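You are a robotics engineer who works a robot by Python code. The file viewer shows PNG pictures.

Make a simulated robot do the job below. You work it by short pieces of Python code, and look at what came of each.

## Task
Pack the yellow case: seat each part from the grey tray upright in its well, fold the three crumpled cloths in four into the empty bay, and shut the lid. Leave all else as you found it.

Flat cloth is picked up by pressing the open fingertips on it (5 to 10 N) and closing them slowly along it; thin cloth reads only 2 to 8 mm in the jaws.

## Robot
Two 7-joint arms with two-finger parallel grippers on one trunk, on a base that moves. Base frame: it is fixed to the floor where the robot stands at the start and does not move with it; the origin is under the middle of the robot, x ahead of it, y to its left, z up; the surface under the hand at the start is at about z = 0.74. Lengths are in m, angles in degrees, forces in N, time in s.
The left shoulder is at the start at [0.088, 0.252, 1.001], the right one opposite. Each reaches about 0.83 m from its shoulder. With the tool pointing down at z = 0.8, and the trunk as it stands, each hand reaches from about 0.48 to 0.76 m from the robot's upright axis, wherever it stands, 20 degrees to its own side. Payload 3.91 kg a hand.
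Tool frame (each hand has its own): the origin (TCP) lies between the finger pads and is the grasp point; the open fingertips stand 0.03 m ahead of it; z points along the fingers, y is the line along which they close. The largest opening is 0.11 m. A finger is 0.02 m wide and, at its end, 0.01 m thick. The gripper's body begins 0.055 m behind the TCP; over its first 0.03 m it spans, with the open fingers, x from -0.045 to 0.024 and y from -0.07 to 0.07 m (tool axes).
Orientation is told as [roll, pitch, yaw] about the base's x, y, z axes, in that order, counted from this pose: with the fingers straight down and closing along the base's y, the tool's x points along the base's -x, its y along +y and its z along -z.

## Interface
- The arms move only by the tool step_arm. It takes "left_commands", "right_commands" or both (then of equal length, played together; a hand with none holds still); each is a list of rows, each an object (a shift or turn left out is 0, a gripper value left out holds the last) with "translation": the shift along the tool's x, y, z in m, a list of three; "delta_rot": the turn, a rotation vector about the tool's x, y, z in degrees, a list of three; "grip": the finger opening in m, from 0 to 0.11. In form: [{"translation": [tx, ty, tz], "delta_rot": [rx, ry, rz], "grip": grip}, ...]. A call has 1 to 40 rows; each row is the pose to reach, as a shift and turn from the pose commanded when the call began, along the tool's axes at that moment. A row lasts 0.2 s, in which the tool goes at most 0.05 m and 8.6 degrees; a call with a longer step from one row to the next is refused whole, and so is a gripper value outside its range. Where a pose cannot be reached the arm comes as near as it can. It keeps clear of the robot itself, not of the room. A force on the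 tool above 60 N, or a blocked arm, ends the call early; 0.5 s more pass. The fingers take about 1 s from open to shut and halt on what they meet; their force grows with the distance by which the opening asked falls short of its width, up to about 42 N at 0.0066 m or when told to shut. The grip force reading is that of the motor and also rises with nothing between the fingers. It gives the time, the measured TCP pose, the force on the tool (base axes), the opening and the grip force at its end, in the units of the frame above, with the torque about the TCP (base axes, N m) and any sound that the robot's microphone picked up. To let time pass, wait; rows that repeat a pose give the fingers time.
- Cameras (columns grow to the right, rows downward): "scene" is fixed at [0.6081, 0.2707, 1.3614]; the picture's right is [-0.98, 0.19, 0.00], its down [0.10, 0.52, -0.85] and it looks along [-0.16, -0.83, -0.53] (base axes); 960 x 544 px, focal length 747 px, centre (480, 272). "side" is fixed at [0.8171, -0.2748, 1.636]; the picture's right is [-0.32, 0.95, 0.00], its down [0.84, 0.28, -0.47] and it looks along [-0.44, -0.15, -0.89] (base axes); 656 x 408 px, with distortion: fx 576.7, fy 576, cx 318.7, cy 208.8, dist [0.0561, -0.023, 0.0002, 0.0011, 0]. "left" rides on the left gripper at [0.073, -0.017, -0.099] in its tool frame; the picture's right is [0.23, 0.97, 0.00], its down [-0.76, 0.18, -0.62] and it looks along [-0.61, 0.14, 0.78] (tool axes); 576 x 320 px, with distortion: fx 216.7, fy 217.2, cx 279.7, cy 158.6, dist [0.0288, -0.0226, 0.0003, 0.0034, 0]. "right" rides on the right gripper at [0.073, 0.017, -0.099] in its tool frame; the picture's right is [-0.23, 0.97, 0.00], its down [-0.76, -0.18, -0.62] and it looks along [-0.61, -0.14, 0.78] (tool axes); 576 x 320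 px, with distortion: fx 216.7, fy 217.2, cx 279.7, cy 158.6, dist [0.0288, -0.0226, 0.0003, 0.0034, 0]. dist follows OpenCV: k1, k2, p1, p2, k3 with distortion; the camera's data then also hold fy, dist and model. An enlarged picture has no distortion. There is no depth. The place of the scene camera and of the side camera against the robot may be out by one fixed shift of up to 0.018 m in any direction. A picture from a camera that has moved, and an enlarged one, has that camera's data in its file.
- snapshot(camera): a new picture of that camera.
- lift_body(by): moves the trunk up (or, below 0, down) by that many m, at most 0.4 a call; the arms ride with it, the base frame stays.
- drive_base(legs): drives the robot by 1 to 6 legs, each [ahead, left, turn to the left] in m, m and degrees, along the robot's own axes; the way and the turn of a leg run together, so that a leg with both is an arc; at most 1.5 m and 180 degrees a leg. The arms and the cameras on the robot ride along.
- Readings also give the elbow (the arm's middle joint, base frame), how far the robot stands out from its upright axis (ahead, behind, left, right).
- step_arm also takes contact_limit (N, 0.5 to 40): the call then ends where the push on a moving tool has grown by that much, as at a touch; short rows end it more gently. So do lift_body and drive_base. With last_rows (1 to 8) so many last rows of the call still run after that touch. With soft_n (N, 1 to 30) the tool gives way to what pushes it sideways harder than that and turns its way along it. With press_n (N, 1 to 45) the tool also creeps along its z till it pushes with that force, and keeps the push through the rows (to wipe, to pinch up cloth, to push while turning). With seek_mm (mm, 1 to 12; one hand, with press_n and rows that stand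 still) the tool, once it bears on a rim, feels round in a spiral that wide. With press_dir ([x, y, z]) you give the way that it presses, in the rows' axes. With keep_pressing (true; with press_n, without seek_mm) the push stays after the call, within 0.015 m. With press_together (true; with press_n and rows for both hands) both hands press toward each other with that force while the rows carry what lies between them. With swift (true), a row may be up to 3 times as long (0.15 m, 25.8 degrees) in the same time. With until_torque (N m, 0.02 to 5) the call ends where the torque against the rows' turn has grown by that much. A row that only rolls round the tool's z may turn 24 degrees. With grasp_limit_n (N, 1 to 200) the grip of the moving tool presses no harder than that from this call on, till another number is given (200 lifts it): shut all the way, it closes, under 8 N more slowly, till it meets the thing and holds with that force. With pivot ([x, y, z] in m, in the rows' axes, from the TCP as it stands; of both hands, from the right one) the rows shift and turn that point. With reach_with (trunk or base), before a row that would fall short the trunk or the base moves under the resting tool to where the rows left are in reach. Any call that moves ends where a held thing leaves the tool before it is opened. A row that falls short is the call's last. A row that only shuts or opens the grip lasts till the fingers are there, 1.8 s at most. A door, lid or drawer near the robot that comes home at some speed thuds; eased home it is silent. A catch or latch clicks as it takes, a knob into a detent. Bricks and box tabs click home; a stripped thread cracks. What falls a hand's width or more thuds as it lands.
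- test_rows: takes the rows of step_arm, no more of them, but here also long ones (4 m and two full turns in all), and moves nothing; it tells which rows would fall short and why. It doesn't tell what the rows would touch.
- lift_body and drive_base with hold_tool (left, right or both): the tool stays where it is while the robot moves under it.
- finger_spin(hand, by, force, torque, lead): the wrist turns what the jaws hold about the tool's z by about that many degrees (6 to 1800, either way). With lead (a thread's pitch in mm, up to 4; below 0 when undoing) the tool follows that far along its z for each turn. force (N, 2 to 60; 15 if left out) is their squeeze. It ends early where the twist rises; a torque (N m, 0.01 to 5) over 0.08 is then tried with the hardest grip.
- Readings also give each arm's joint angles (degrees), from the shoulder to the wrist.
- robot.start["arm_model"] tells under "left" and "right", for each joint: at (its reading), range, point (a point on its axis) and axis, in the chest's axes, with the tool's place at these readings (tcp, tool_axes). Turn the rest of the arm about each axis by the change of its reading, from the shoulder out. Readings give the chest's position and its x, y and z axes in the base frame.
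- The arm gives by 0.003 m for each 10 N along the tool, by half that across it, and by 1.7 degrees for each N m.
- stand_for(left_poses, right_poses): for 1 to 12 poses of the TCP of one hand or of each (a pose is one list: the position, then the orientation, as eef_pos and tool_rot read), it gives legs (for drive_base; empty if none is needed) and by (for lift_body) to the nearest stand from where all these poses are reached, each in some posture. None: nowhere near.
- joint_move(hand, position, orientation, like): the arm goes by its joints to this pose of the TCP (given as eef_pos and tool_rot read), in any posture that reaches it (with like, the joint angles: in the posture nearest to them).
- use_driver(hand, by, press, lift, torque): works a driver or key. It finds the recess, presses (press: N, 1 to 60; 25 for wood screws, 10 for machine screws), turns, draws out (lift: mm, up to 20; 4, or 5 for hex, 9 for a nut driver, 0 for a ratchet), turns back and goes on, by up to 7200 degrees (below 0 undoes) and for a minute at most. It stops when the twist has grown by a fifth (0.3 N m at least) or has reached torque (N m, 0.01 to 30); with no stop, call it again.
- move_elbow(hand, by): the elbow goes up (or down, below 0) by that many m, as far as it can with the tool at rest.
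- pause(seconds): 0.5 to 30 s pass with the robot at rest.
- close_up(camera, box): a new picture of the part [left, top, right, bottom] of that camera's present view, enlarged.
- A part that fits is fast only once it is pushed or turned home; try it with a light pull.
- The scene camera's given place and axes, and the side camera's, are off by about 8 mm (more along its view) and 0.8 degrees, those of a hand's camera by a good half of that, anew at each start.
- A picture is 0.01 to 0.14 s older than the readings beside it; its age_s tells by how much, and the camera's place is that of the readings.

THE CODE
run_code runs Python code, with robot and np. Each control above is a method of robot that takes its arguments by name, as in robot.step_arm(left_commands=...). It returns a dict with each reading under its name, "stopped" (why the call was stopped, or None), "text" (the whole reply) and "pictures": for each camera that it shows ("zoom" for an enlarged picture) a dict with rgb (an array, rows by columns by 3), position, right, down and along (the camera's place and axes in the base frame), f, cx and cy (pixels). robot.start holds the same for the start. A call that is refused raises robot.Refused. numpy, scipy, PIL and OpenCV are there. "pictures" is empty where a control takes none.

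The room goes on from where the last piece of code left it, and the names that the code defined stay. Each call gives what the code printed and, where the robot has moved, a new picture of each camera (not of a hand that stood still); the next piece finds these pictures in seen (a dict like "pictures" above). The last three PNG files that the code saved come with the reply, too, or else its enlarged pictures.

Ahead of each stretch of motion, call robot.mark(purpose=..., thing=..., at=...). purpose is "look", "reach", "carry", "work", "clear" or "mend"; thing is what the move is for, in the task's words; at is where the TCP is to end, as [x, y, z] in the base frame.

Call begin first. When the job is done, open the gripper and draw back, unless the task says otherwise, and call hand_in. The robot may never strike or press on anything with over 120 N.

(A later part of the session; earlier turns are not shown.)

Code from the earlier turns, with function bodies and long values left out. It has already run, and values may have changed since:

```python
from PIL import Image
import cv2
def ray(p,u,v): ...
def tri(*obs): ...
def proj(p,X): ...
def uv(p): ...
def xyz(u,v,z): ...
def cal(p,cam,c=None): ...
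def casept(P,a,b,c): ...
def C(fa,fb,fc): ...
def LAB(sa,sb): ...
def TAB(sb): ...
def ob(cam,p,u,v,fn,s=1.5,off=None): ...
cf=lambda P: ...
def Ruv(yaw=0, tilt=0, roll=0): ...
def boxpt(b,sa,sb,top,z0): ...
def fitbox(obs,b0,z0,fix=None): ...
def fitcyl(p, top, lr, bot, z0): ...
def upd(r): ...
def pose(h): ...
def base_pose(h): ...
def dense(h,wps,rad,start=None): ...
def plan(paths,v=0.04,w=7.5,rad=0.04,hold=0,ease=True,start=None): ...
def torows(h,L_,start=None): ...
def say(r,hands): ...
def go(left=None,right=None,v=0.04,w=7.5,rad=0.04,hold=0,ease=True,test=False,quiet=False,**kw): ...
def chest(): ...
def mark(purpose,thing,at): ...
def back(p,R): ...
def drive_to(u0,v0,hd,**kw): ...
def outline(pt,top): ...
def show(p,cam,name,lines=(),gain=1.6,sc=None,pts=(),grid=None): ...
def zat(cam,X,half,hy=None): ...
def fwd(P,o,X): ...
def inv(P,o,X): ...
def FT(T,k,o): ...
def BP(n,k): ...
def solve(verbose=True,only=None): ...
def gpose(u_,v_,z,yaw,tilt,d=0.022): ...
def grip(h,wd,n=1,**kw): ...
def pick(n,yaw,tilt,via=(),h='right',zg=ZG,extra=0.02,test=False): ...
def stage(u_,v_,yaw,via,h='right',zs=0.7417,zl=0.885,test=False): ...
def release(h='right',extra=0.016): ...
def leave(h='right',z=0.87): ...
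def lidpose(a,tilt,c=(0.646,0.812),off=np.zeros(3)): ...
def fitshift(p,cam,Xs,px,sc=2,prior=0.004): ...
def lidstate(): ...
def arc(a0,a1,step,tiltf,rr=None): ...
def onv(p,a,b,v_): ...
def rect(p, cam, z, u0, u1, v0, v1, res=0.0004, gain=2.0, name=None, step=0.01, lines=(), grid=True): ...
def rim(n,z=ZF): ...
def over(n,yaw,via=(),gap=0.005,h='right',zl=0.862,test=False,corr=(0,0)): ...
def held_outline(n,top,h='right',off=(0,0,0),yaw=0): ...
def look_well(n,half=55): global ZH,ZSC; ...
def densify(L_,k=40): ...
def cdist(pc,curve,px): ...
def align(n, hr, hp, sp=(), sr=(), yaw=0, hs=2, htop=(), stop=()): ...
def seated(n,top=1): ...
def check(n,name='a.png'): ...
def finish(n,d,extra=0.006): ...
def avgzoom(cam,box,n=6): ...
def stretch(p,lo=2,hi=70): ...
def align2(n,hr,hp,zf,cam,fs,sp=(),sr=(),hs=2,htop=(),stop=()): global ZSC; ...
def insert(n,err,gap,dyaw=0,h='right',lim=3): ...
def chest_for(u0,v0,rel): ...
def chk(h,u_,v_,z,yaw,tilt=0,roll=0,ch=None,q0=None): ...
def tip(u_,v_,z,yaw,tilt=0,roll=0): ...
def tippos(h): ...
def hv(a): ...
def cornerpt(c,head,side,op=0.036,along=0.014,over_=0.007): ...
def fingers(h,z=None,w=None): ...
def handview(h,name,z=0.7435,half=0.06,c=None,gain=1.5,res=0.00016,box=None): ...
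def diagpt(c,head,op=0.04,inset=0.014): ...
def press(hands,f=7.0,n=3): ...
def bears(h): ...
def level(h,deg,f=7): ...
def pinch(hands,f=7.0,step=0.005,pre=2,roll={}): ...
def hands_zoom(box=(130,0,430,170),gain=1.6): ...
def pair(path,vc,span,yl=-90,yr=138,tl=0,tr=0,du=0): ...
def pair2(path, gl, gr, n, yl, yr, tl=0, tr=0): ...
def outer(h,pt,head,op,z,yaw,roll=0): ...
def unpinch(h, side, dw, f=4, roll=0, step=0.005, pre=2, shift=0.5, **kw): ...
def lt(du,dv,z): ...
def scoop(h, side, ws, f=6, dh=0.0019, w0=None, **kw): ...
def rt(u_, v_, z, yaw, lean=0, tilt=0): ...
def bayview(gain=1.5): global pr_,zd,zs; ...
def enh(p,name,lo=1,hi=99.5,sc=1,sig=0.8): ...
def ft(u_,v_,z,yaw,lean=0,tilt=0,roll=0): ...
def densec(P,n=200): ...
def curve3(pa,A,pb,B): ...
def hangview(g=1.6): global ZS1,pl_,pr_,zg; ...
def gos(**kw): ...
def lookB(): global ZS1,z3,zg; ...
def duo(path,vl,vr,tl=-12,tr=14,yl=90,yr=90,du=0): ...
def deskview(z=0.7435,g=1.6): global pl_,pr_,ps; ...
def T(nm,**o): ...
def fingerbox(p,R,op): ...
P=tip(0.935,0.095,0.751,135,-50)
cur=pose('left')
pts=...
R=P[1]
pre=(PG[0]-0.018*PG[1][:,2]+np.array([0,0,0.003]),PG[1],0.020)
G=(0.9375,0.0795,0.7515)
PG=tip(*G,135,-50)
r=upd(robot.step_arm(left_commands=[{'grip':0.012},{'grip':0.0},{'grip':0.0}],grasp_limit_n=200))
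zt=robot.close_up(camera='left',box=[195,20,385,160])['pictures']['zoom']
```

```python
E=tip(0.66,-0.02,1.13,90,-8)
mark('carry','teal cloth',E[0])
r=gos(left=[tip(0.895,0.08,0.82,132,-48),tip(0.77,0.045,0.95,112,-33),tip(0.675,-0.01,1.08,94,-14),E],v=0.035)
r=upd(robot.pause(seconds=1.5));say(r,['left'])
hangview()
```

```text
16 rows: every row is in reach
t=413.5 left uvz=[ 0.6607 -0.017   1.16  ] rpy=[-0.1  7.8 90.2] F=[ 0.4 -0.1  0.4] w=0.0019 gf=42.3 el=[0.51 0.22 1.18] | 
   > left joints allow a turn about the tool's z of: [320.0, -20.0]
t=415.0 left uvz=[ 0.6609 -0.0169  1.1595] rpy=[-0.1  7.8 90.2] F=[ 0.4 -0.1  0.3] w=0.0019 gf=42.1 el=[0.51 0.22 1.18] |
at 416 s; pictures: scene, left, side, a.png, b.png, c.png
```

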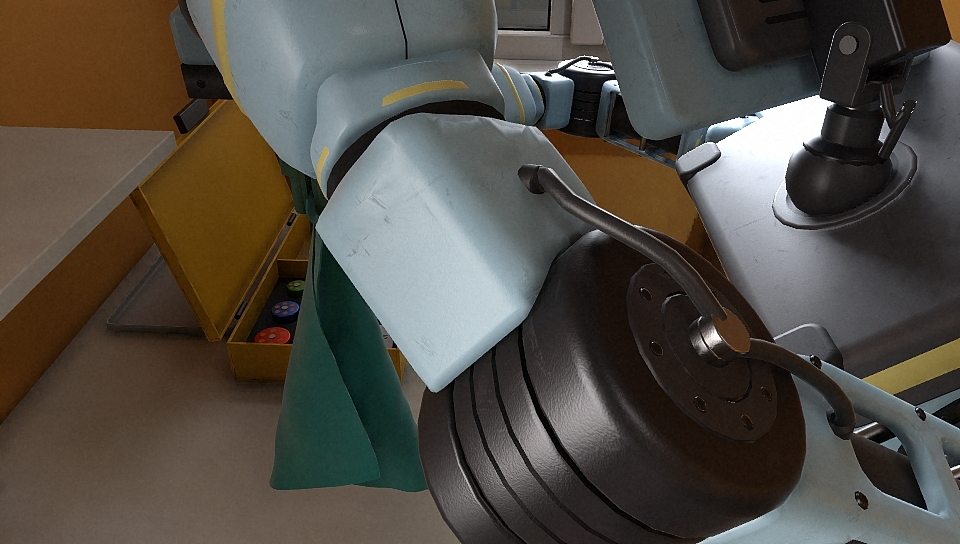

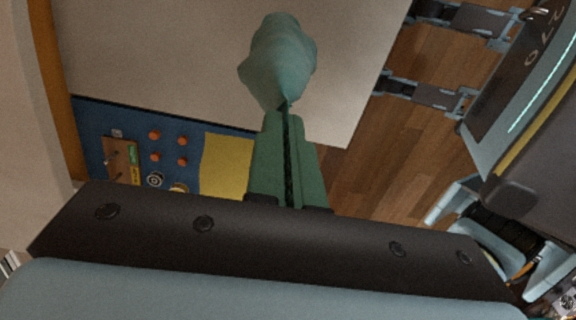

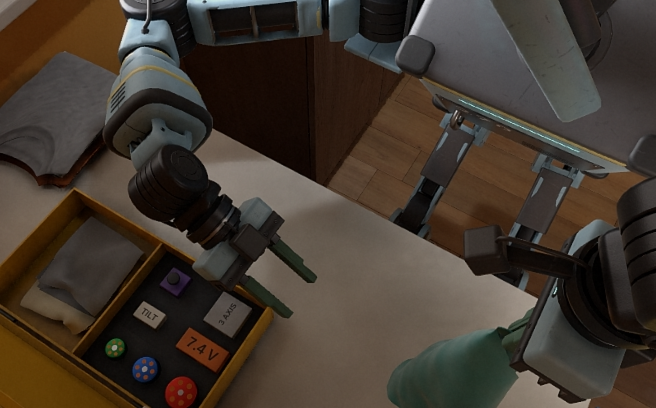

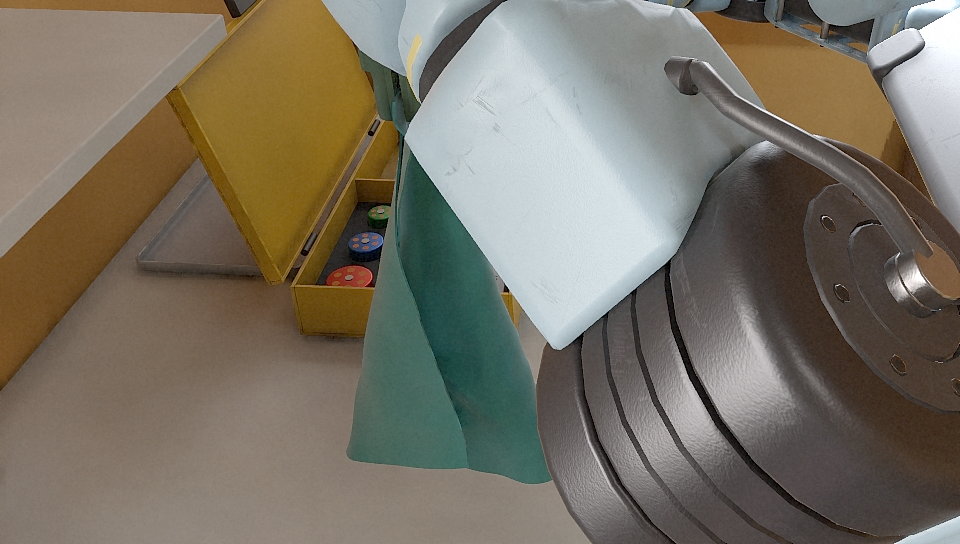

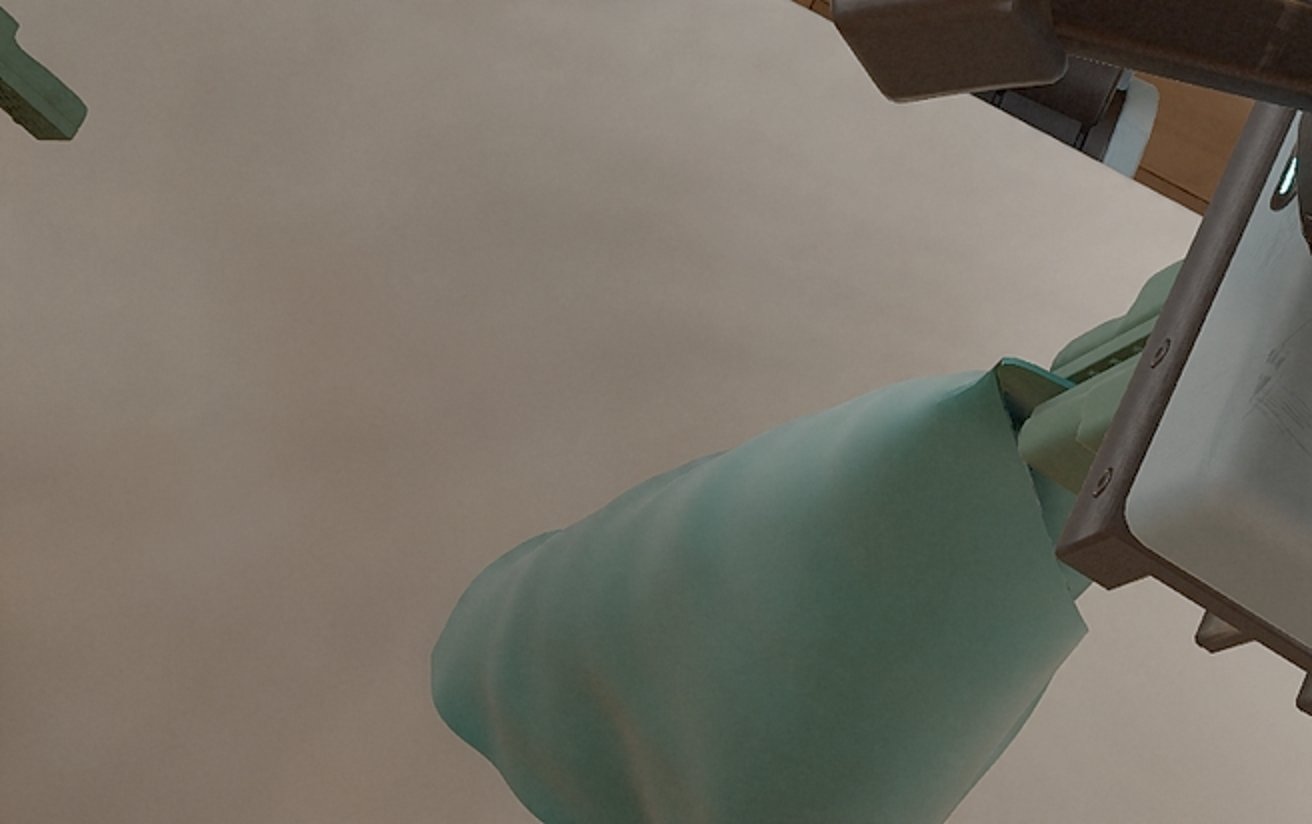

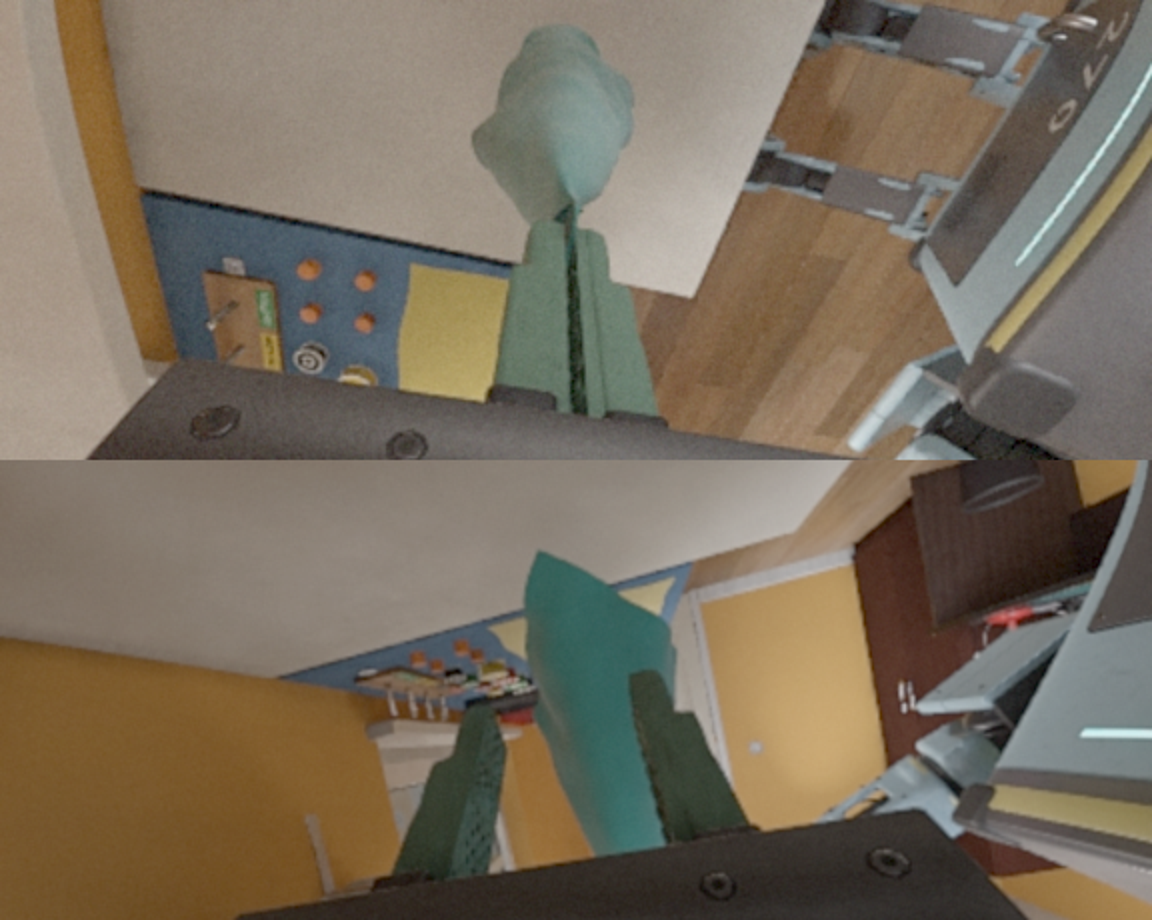

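```python
z1=robot.close_up(camera='scene',box=[240,160,440,340])['pictures']['zoom'];enh(z1,'a.png',hi=70)
z2=robot.close_up(camera='scene',box=[230,330,450,520])['pictures']['zoom'];enh(z2,'b.png',hi=90)
z3=robot.close_up(camera='right',box=[220,20,380,200])['pictures']['zoom'];enh(z3,'c.png',sc=2,hi=90)
```

```text
at 418 s; pictures: a.png, b.png, c.png
```

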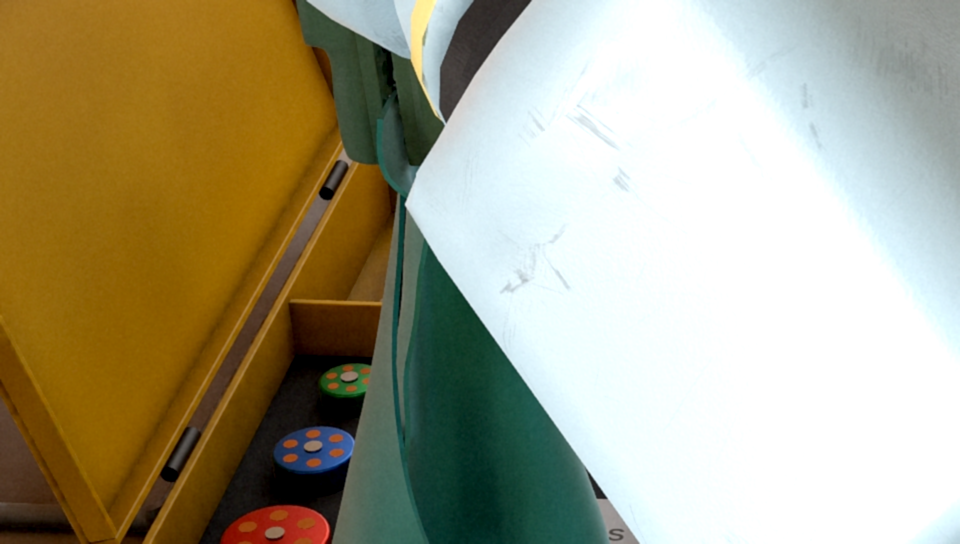

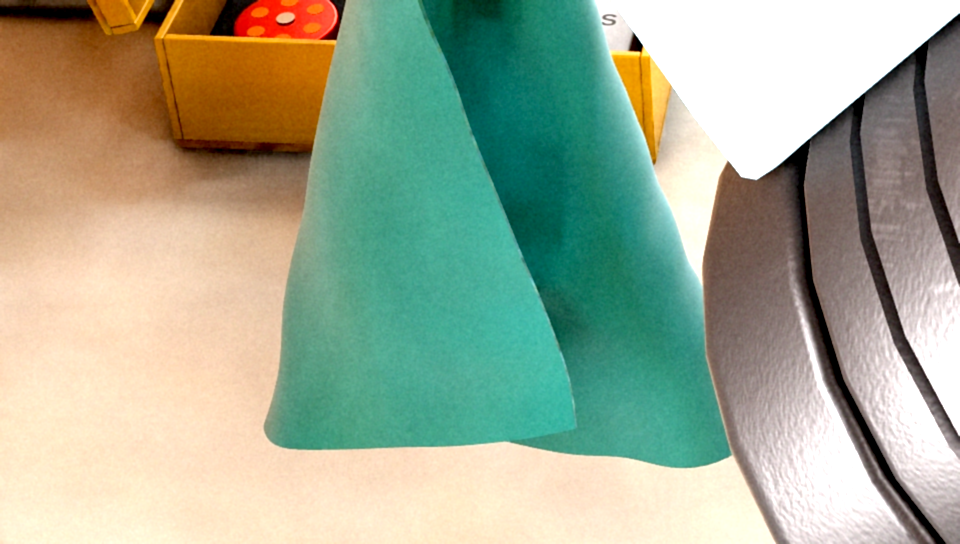

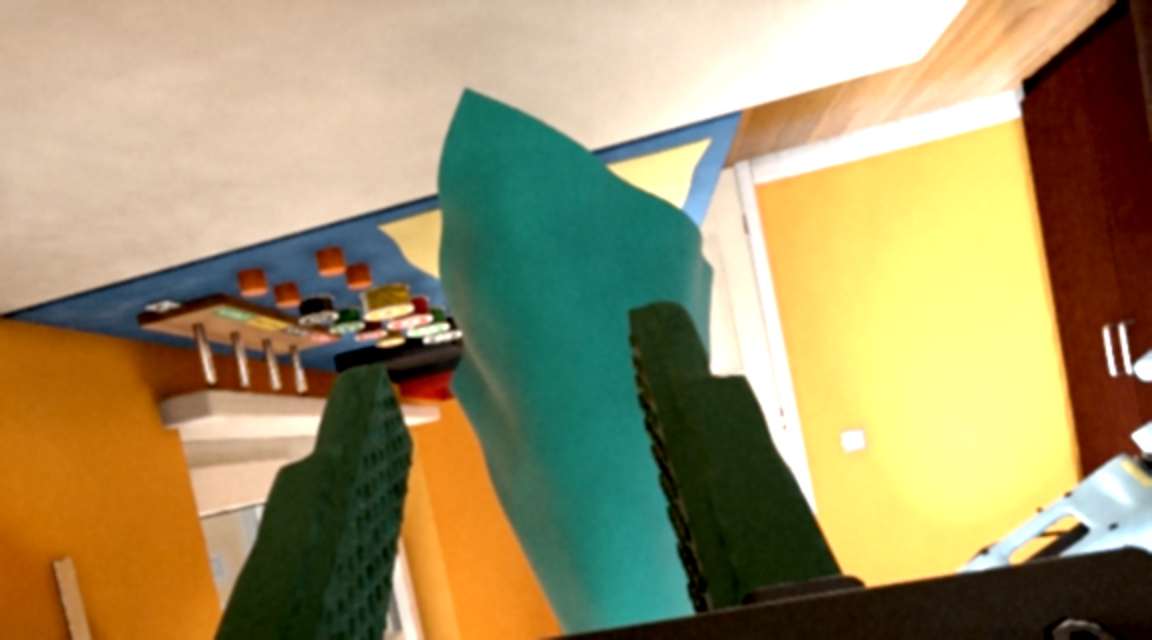

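```python
ZB=z2;zc=cal(z2,'scene')
g=pose('left')[0]+0.02*pose('left')[1][:,2]
def onsphere(p,x,y,c,rad):
    o,d=ray(p,x,y);b=d@(o-c);q=b*b-((o-c)@(o-c)-rad*rad);return o+d*(-b+np.sqrt(q))
for rad in (0.225,0.235,0.245):
    print(rad,'A',uv(onsphere(zc,576,429,g,rad)),'left',uv(onsphere(zc,268,435,g,rad+0.012)))
zr=cal(z3,'right')
for rad in (0.33,0.345,0.355): print('low',uv(onsphere(zr,467/2,88/2,g,rad)))
print(uv(zr['position']),uv(zc['position']))
PL0=pose('left')
for yy in (-160,-180):
    go(left=[tip(0.66,-0.02,1.13,y_,-8) for y_ in np.linspace(90,yy,7)[1:]],test=True,w=8)
```

```text
0.225 A [0.6315 0.0104 0.9187] left [0.7148 0.01   0.9108]
0.235 A [ 0.634  -0.0002  0.907 ] left [0.719  0.0008 0.9005]
0.245 A [ 0.6364 -0.0101  0.8961] left [ 0.723  -0.0081  0.8905]
code171:4: RuntimeWarning: invalid value encountered in sqrt
  o,d=ray(p,x,y);b=d@(o-c);q=b*b-((o-c)@(o-c)-rad*rad);return o+d*(-b+np.sqrt(q))
low [nan nan nan]
low [nan nan nan]
low [ 0.6698 -0.1067  0.7956]
[ 0.6419 -0.3887  0.9282] [0.5366 0.4025 1.3504]
33 rows: left hand would fall short: row 24, 25, 26, 27, 28, 29, 30, 31, 32, 33 (row 24: joint 1, 7 at its end (1 is at the shoulder); short by 0.003 m and 147.0 degrees; another posture of the arm reaches the last pose; with reach_with the robot looks for a place from which the rows are in reach)
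35 rows: left hand would fall short: row 24, 25, 26, 27, 28, 29, 30, 31, 32, 33, 34, 35 (row 24: joint 1, 7 at its end (1 is at the shoulder); short by 0.001 m and 144.0 degrees; another posture of the arm reaches the last pose; with reach_with the robot looks for a place from which the rows are in reach)
at 418 s; pictures: scene, side
```

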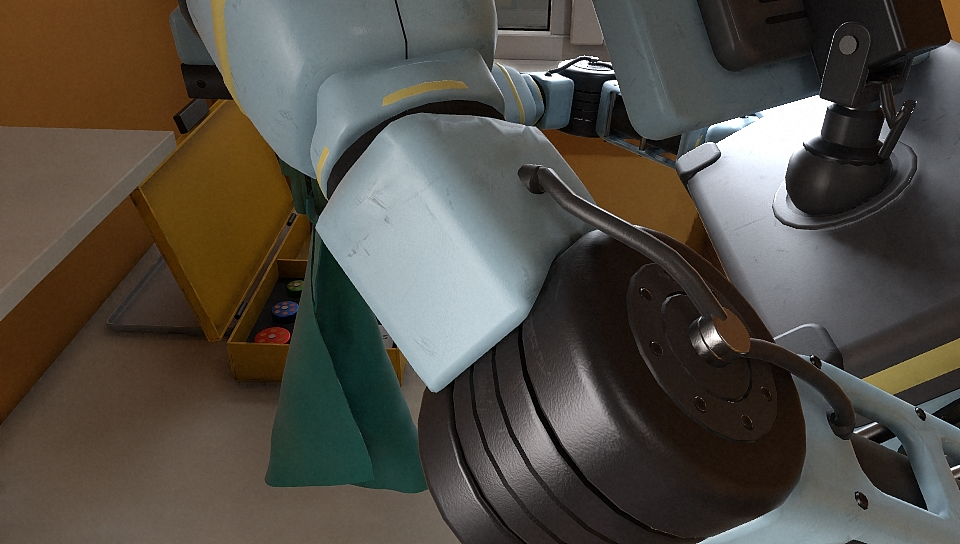

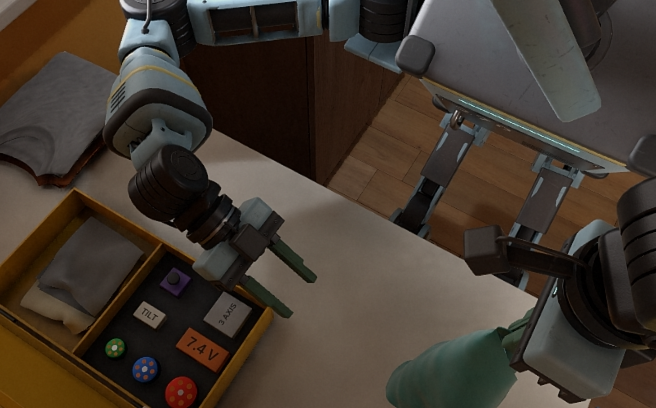

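```python
def spinrows(h,ang,step=8.3):
    p,R=pose(h);ax=R.T@np.array([0,0,1.0])
    n=int(np.ceil(abs(ang)/step))+4
    wts=np.minimum(1,np.minimum(np.arange(1,n+1),np.arange(n,0,-1))/4.0);th=np.cumsum(wts)/wts.sum()*ang
    return [{'translation':[0,0,0],'delta_rot':[float(x) for x in ax*t]} for t in th]
rows=spinrows('left',-260);print(len(rows))
rr=[dict(r_) for r_ in rows]
t=robot.test_rows(left_commands=rr);print(t['text'])
```

```text
36
every row is in reach
at 418 s; pictures: scene, side
```

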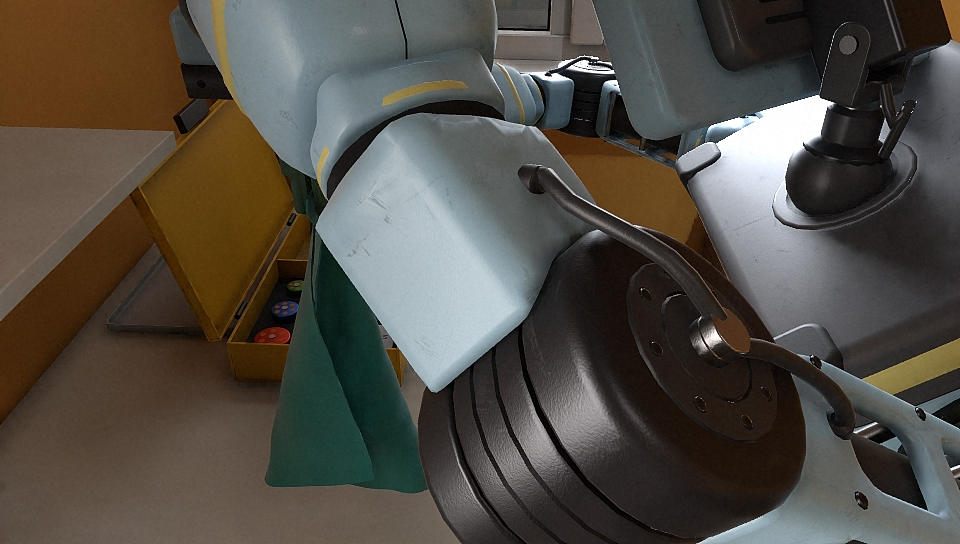

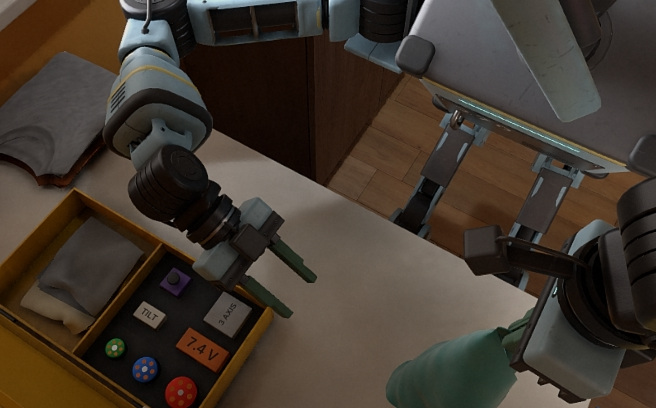

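```python
mark('work','teal cloth',pose('left')[0])
r=upd(robot.step_arm(left_commands=rows,pivot=[0,0,0.03]));say(r,['left'])
r=upd(robot.pause(seconds=1.0))
zR1=robot.close_up(camera='right',box=[220,20,380,200])['pictures']['zoom'];enh(zR1,'a.png',sc=2,hi=85)
zS1=robot.close_up(camera='scene',box=[200,280,460,544])['pictures']['zoom'];enh(zS1,'b.png',hi=90)
zD1=robot.close_up(camera='side',box=[340,290,550,408])['pictures']['zoom'];enh(zD1,'c.png',sc=2)
```

```text
t=425.4 left uvz=[ 0.6572 -0.0217  1.1599] rpy=[ -0.1   7.7 190.2] F=[0.9 0.1 0.6] w=0.0019 gf=41.9 el=[0.49 0.21 1.21] | 
   > left joints allow a turn about the tool's z of: [60.0, -280.0]
at 427 s; pictures: scene, left, side, a.png, b.png, c.png
```

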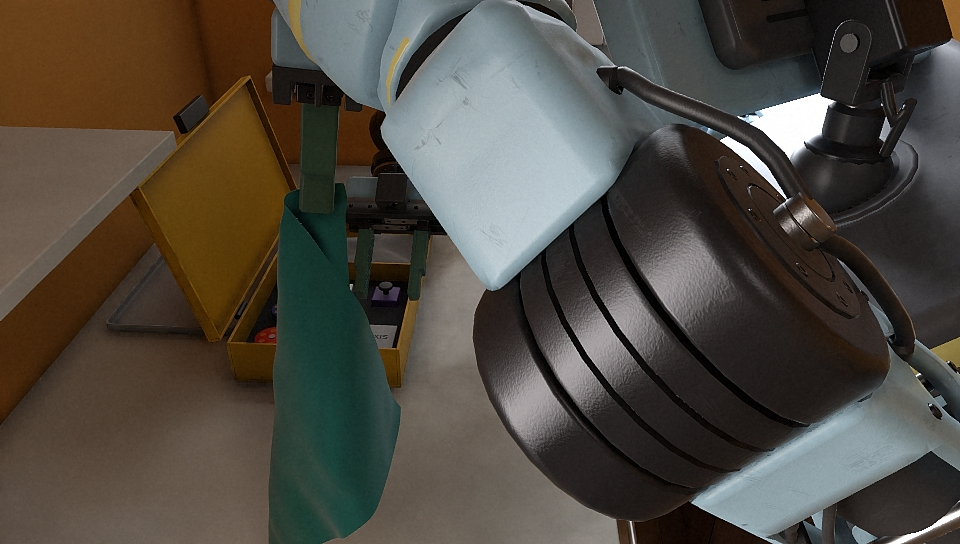

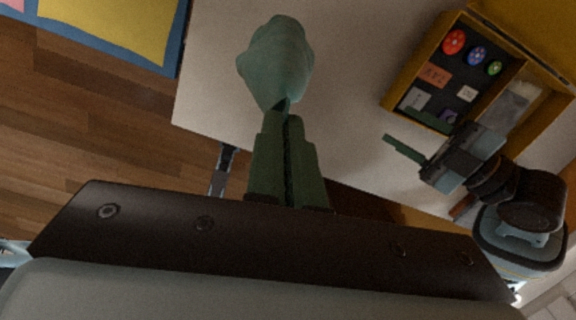

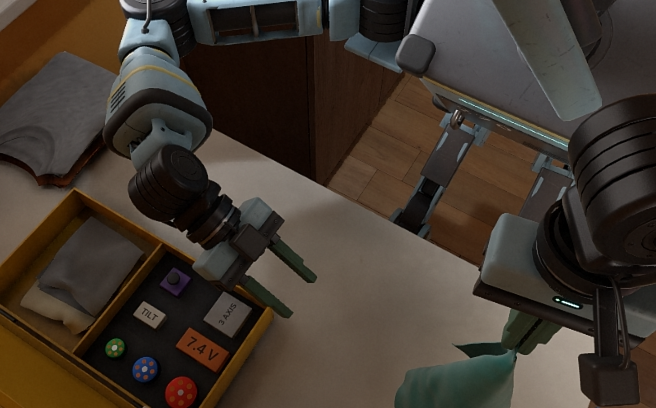

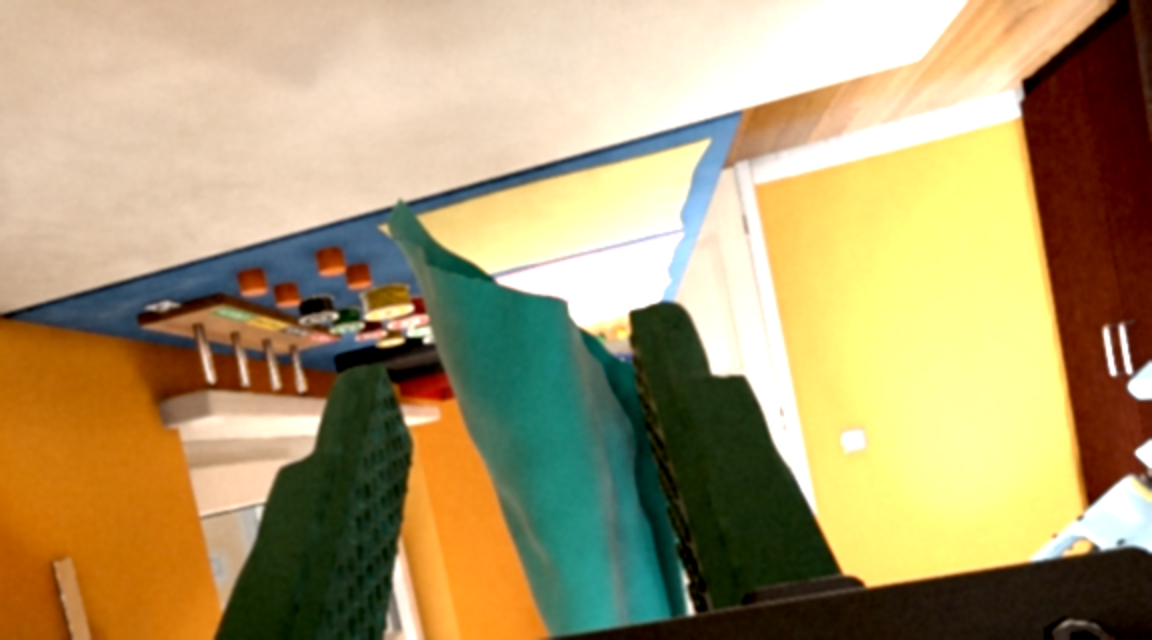

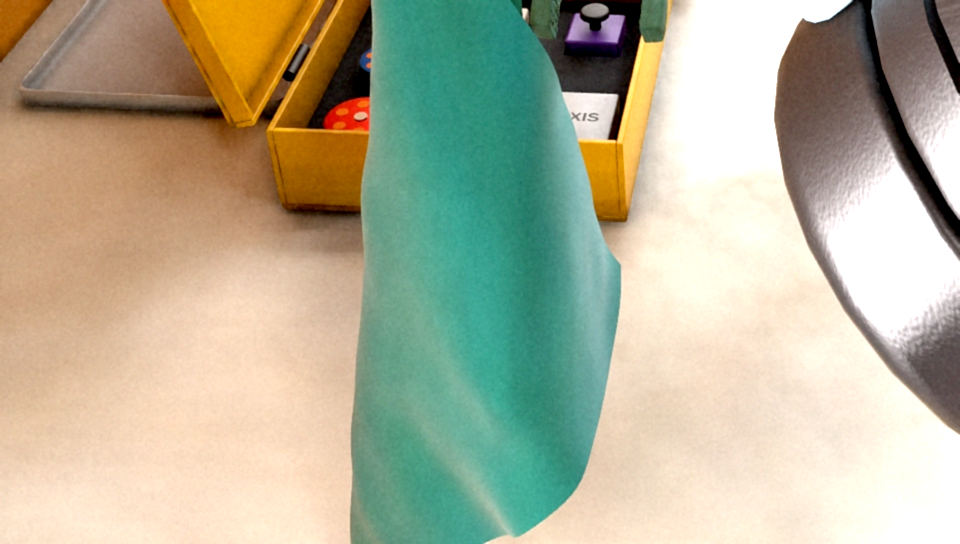

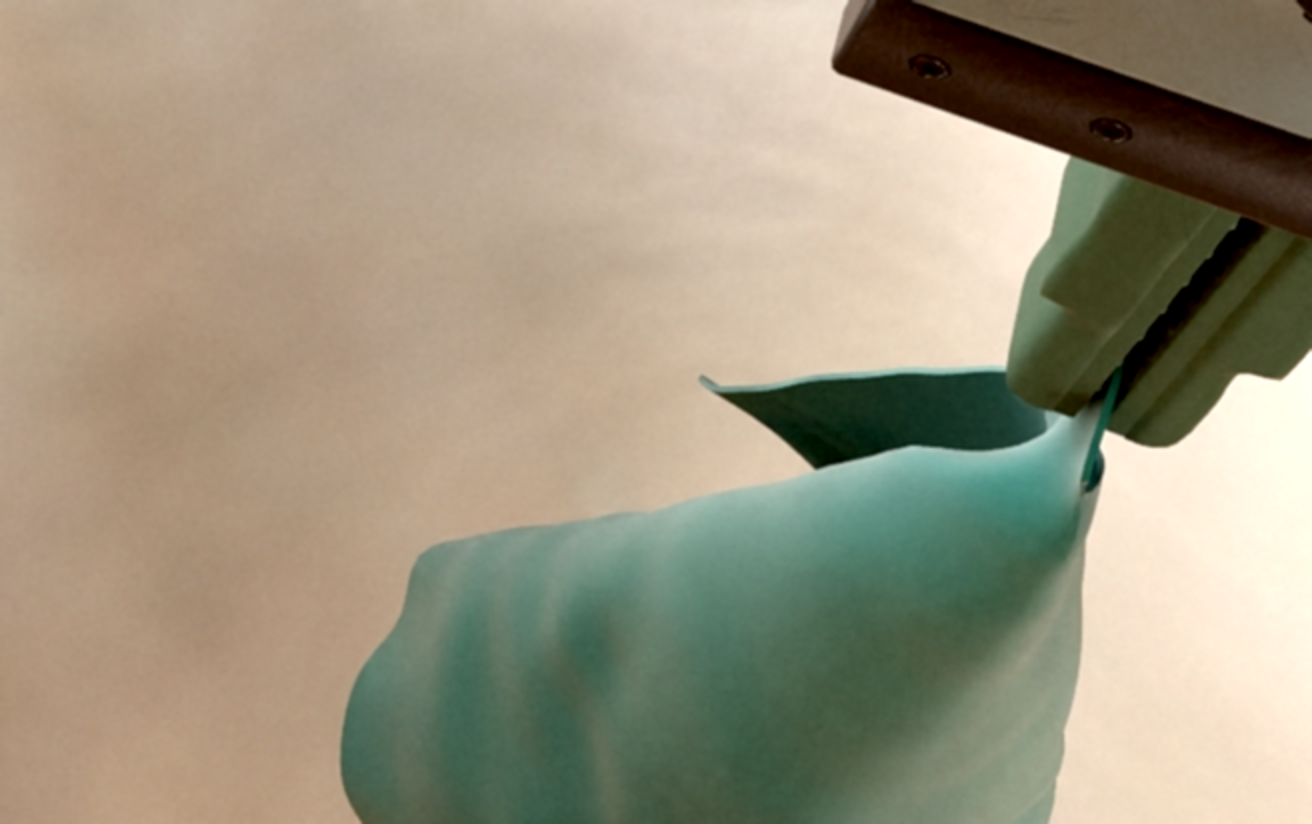

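```python
cS,cD,cR=cal(zS1,'scene'),cal(zD1,'side'),cal(zR1,'right')
XA,res=tri((cS,621,263),(cD,701/2,377/2));print(uv(XA),res,np.linalg.norm(XA-g))
print(proj(cR,XA)*2)
c3=curve3(cD,[(730/2,400/2),(775/2,430/2),(816/2,466/2)],cS,[(621,263),(620,300),(611,345),(600,410),(585,470),(570,500)])
c4=curve3(cS,[(606,240),(594,200),(575,130),(555,70),(530,20)],cD,[(701/2,377/2),(720/2,388/2),(765/2,388/2),(810/2,377/2),(900/2,370/2),(1005/2,368/2)])
# swing check
for k in range(3):
    z=robot.close_up(camera='side',box=[340,290,550,408])['pictures']['zoom']
    im=np.asarray(z['rgb']).astype(int);m=(im[...,1]-im[...,0]>4)[170:215,300:420];ys,xs=np.nonzero(cv2.erode(m.astype(np.uint8),np.ones((2,2),np.uint8)));i=xs.argmin();print(xs[i]+300,ys[i]+170,z.get('age_s'))
enh(z,'c.png',sc=2)
```

```text
[ 0.6205 -0.0556  0.9324] [0.0008, 0.0008] 0.21426943928101702
[666.7481 437.1081]
(365.0, 200.0) [ 0.6205 -0.0494  0.9318] 0.0
(387.5, 215.0) [ 0.6197 -0.0393  0.927 ] 0.0
(408.0, 233.0) [ 0.6205 -0.0294  0.9231] 0.0001
(606, 240) [ 0.6254 -0.0526  0.9467] 0.0007
(594, 200) [ 0.6304 -0.0565  0.963 ] 0.0
(575, 130) [ 0.631  -0.0346  1.0136] 0.0
(555, 70) [ 0.6336 -0.0221  1.0485] 0.0001
(530, 20) [ 0.641  -0.0243  1.067 ] 0.0
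352 191 0.037
351 190 0.037
351 190 0.037
at 427 s; pictures: c.png
```

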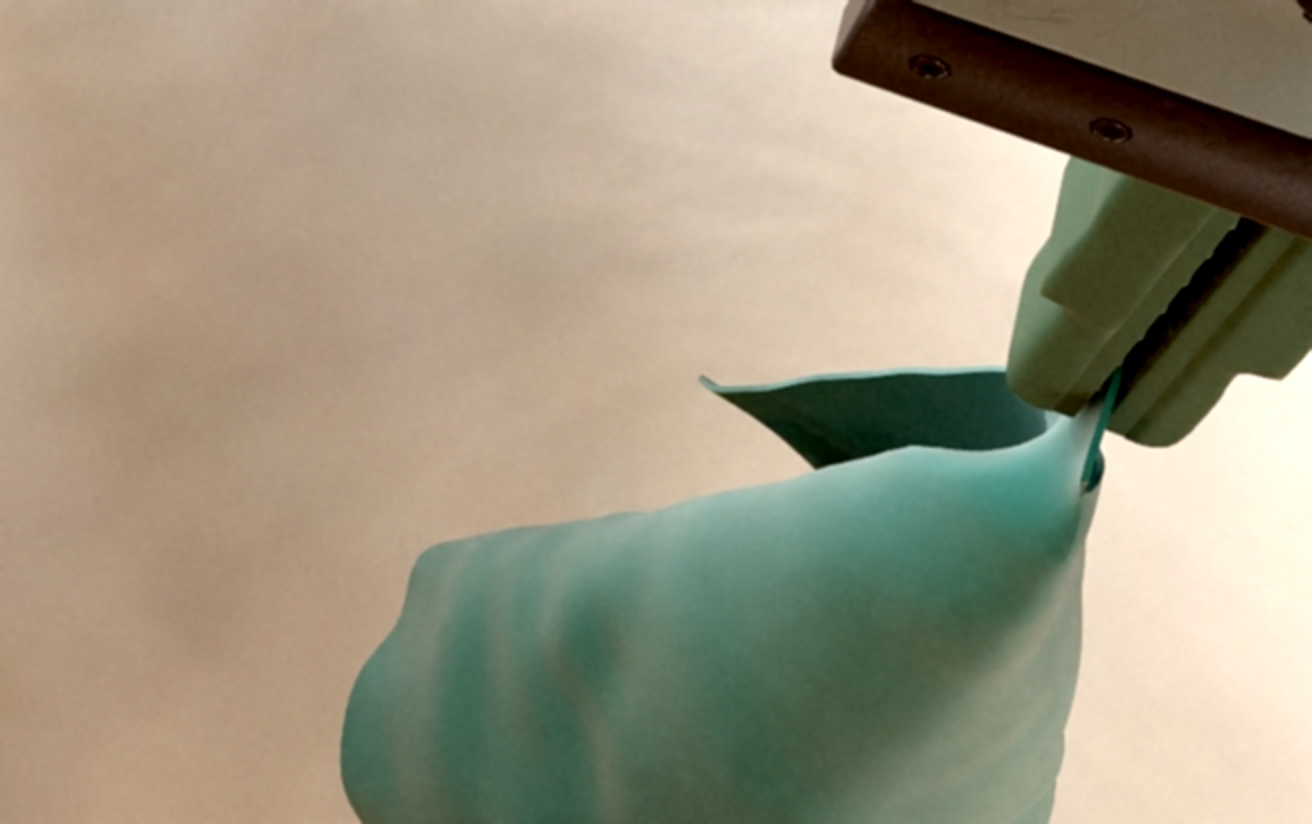

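```python
GR=(0.6205,-0.030,0.938)
PR=tip(*GR,90,85)
mark('reach','teal cloth',PR[0])
r=gos(right=[tip(0.63,-0.16,0.94,90,78),(PR[0]-0.05*PR[1][:,2],PR[1],0.028)])
def lookC():
    global zR1,zS1,zD1,cS,cD,cR
    zR1=robot.close_up(camera='right',box=[220,40,380,190])['pictures']['zoom'];enh(zR1,'a.png',sc=2,hi=85)
    zS1=robot.close_up(camera='scene',box=[300,320,480,480])['pictures']['zoom'];enh(zS1,'b.png',hi=90)
    zD1=robot.close_up(camera='side',box=[400,290,530,390])['pictures']['zoom'];enh(zD1,'c.png',sc=2)
    cS,cD,cR=cal(zS1,'scene'),cal(zD1,'side'),cal(zR1,'right')
lookC()
show(zR1,'right','a.png',lines=fingerbox(*PR,0.028)+fingerbox(*pose('right'),0.028),pts=[XA]+c3+c4,gain=2.0,sc=2)
```

```text
7 rows: every row is in reach
t=429.2 right uvz=[ 0.6203 -0.1096  0.9451] rpy=[  1.5 -85.   88.5] F=[-0.2 -0.1 -0.7] w=0.0277 gf=0.0 el=[ 0.48 -0.57  0.93] | 
   > right joints allow a turn about the tool's z of: [250.0, -130.0]
at 430 s; pictures: scene, right, side, b.png, c.png, a.png
```

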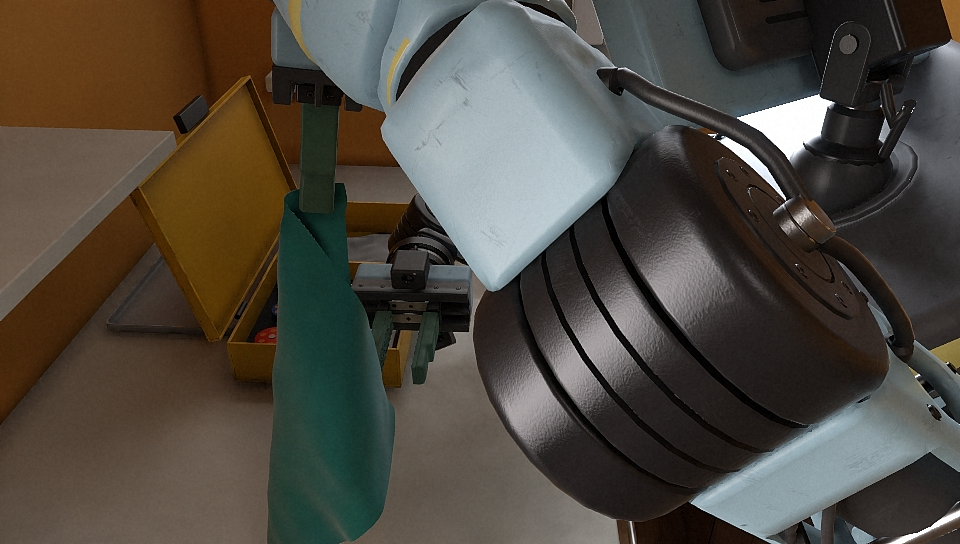

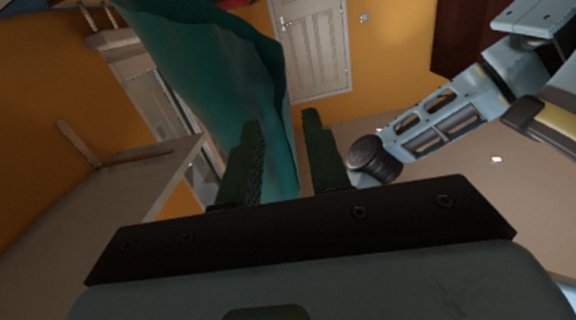

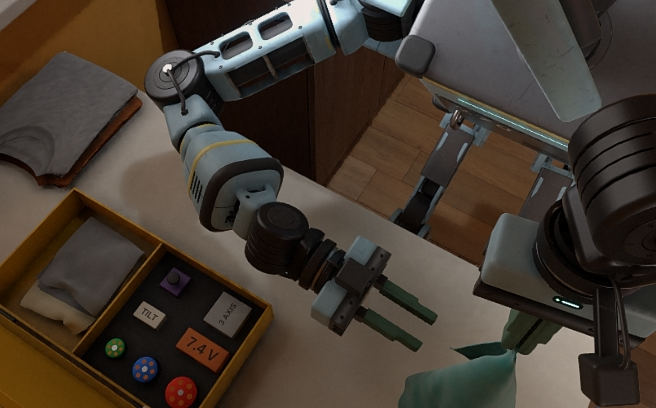

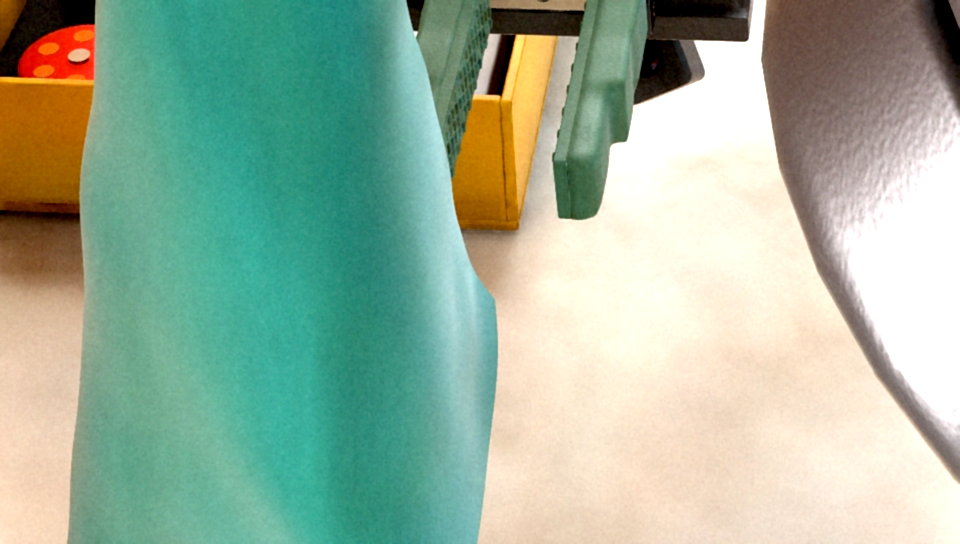

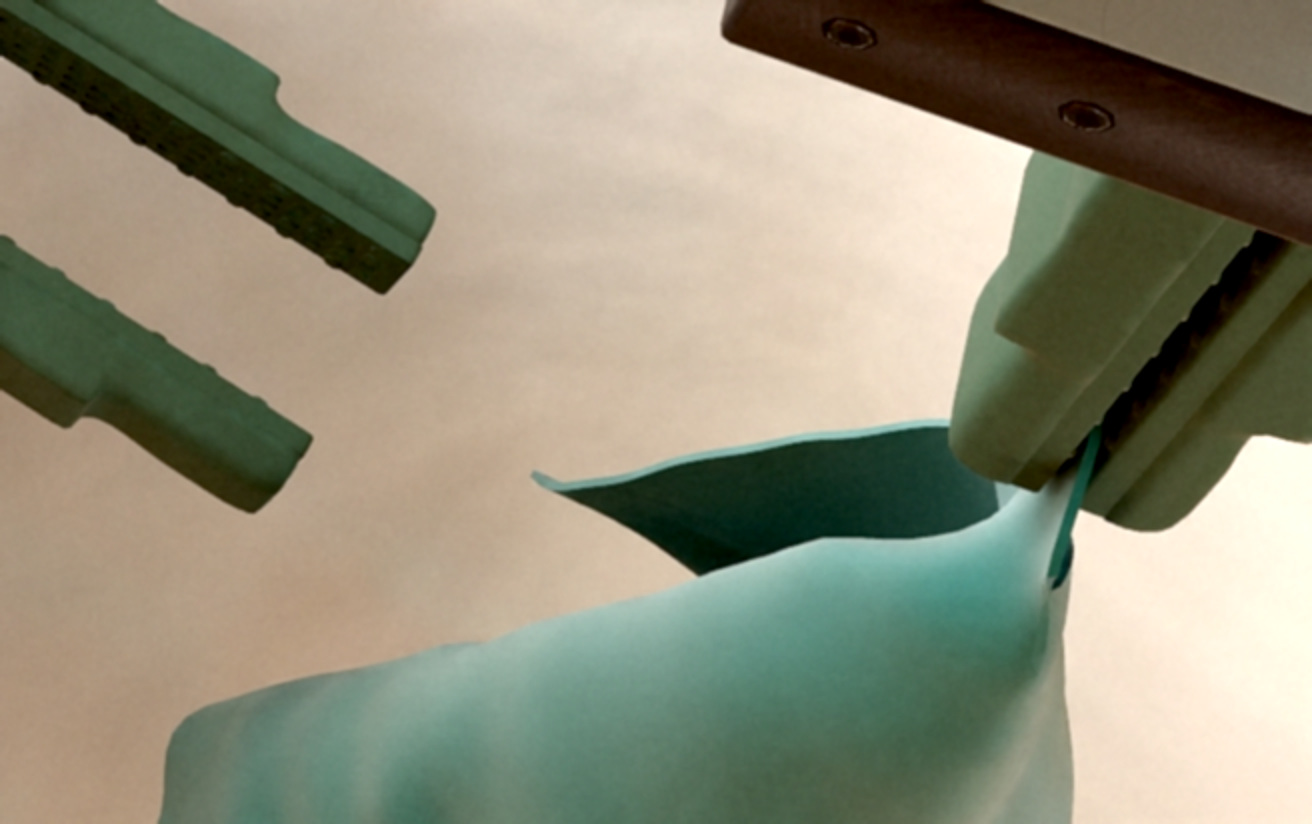

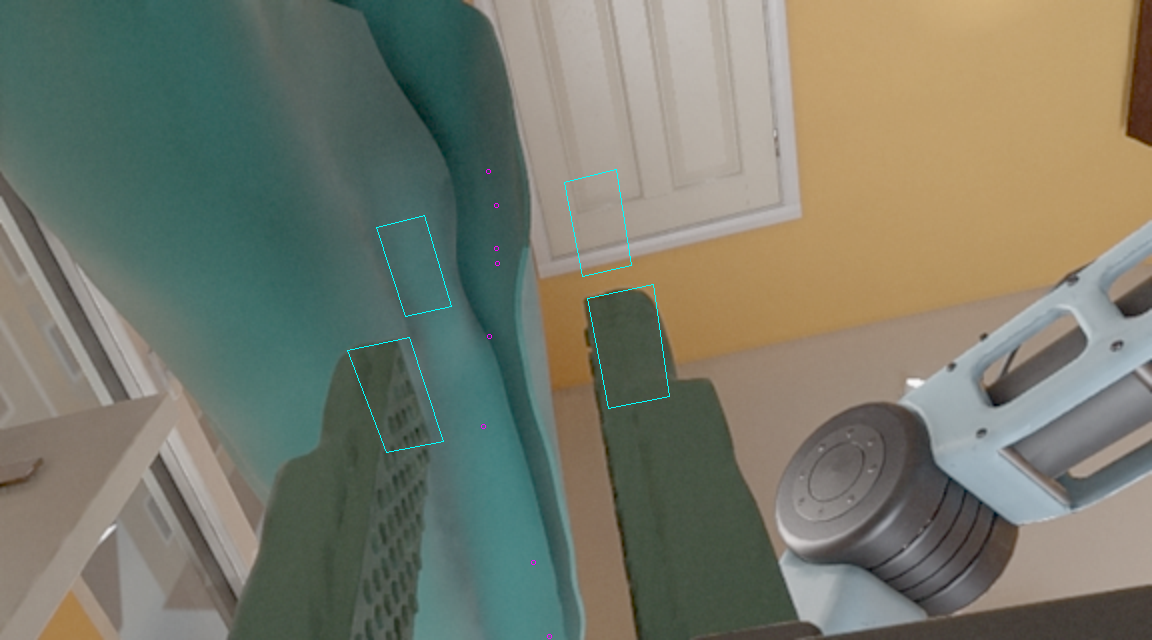

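```python
import time
X1,res=tri((cS,496,300),(cD,532/2,472/2));print('fixed',uv(X1),res)
X2,res=tri((cR,527/2,248/2),(cD,532/2,472/2));print('R+side',uv(X2),res)
# finger tip check in the fixed cameras
Xf,res=tri((cS,556,156),(cD,418/2,248/2));p,R=pose('right');print('outer finger top corner',uv(Xf),res,'told',uv(p+R@np.array([-0.01,0.014,0.03])))
ims=[]
for k in range(6):
    z=robot.close_up(camera='right',box=[220,40,380,190])['pictures']['zoom']
    ims.append(np.asarray(z['rgb'])[40:220,170:350]);time.sleep(0.15)
a=np.vstack([np.hstack(ims[:3]),np.hstack(ims[3:])]).astype(float)
Image.fromarray((255*(a/255)**(1/2.0)).astype(np.uint8)).resize((1080,720),Image.BICUBIC).save('a.png')
```

```text
fixed [ 0.6246 -0.0561  0.9306] [0.0001, 0.0001]
R+side [ 0.6193 -0.0561  0.9293] [0.0048, 0.0048]
outer finger top corner [ 0.612  -0.0849  0.9527] [0.0007, 0.0007] told [ 0.6063 -0.0789  0.9525]
at 430 s; pictures: a.png
```

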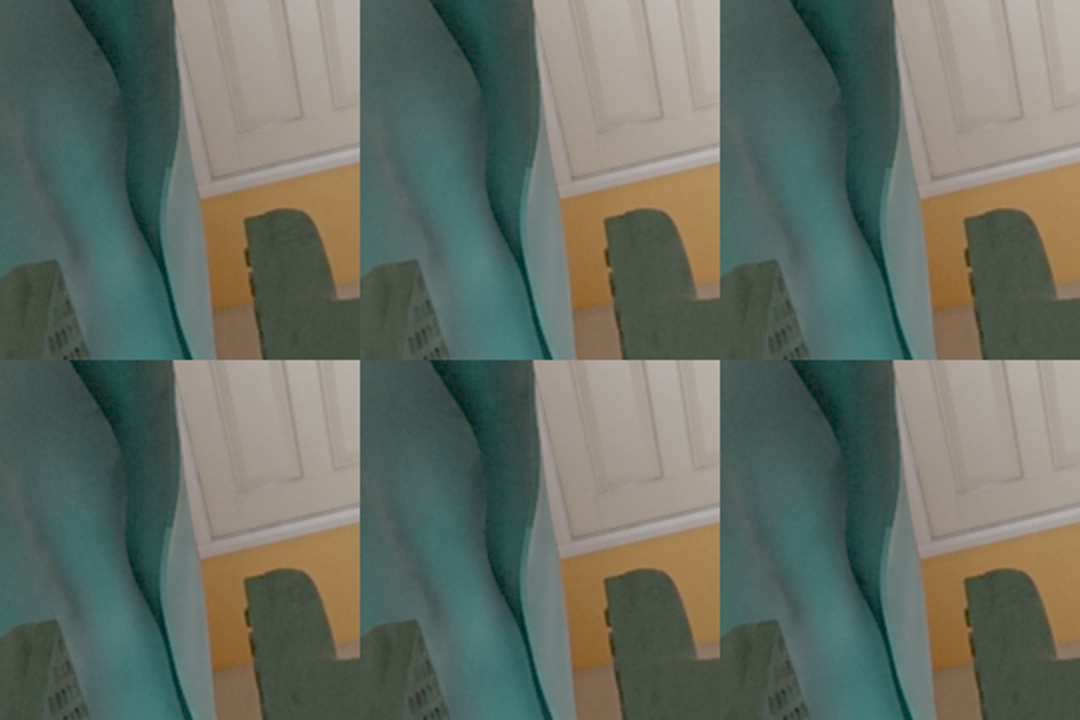

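```python
GR=(0.6095,-0.024,0.934)
PR=tip(*GR,90,85)
r=go(right=[tip(0.6095,-0.062,0.9372,90,85),PR],v=0.016,rad=0.01)
lookC()
```

```text
t=431.0 right uvz=[ 0.6096 -0.0538  0.9364] rpy=[ -4.2 -85.   94.2] F=[-0.3 -0.2 -1.1] w=0.0277 gf=0.0 el=[ 0.51 -0.53  0.93] | 
   > right joints allow a turn about the tool's z of: [250.0, -140.0]
at 431 s; pictures: scene, right, side, a.png, b.png, c.png
```

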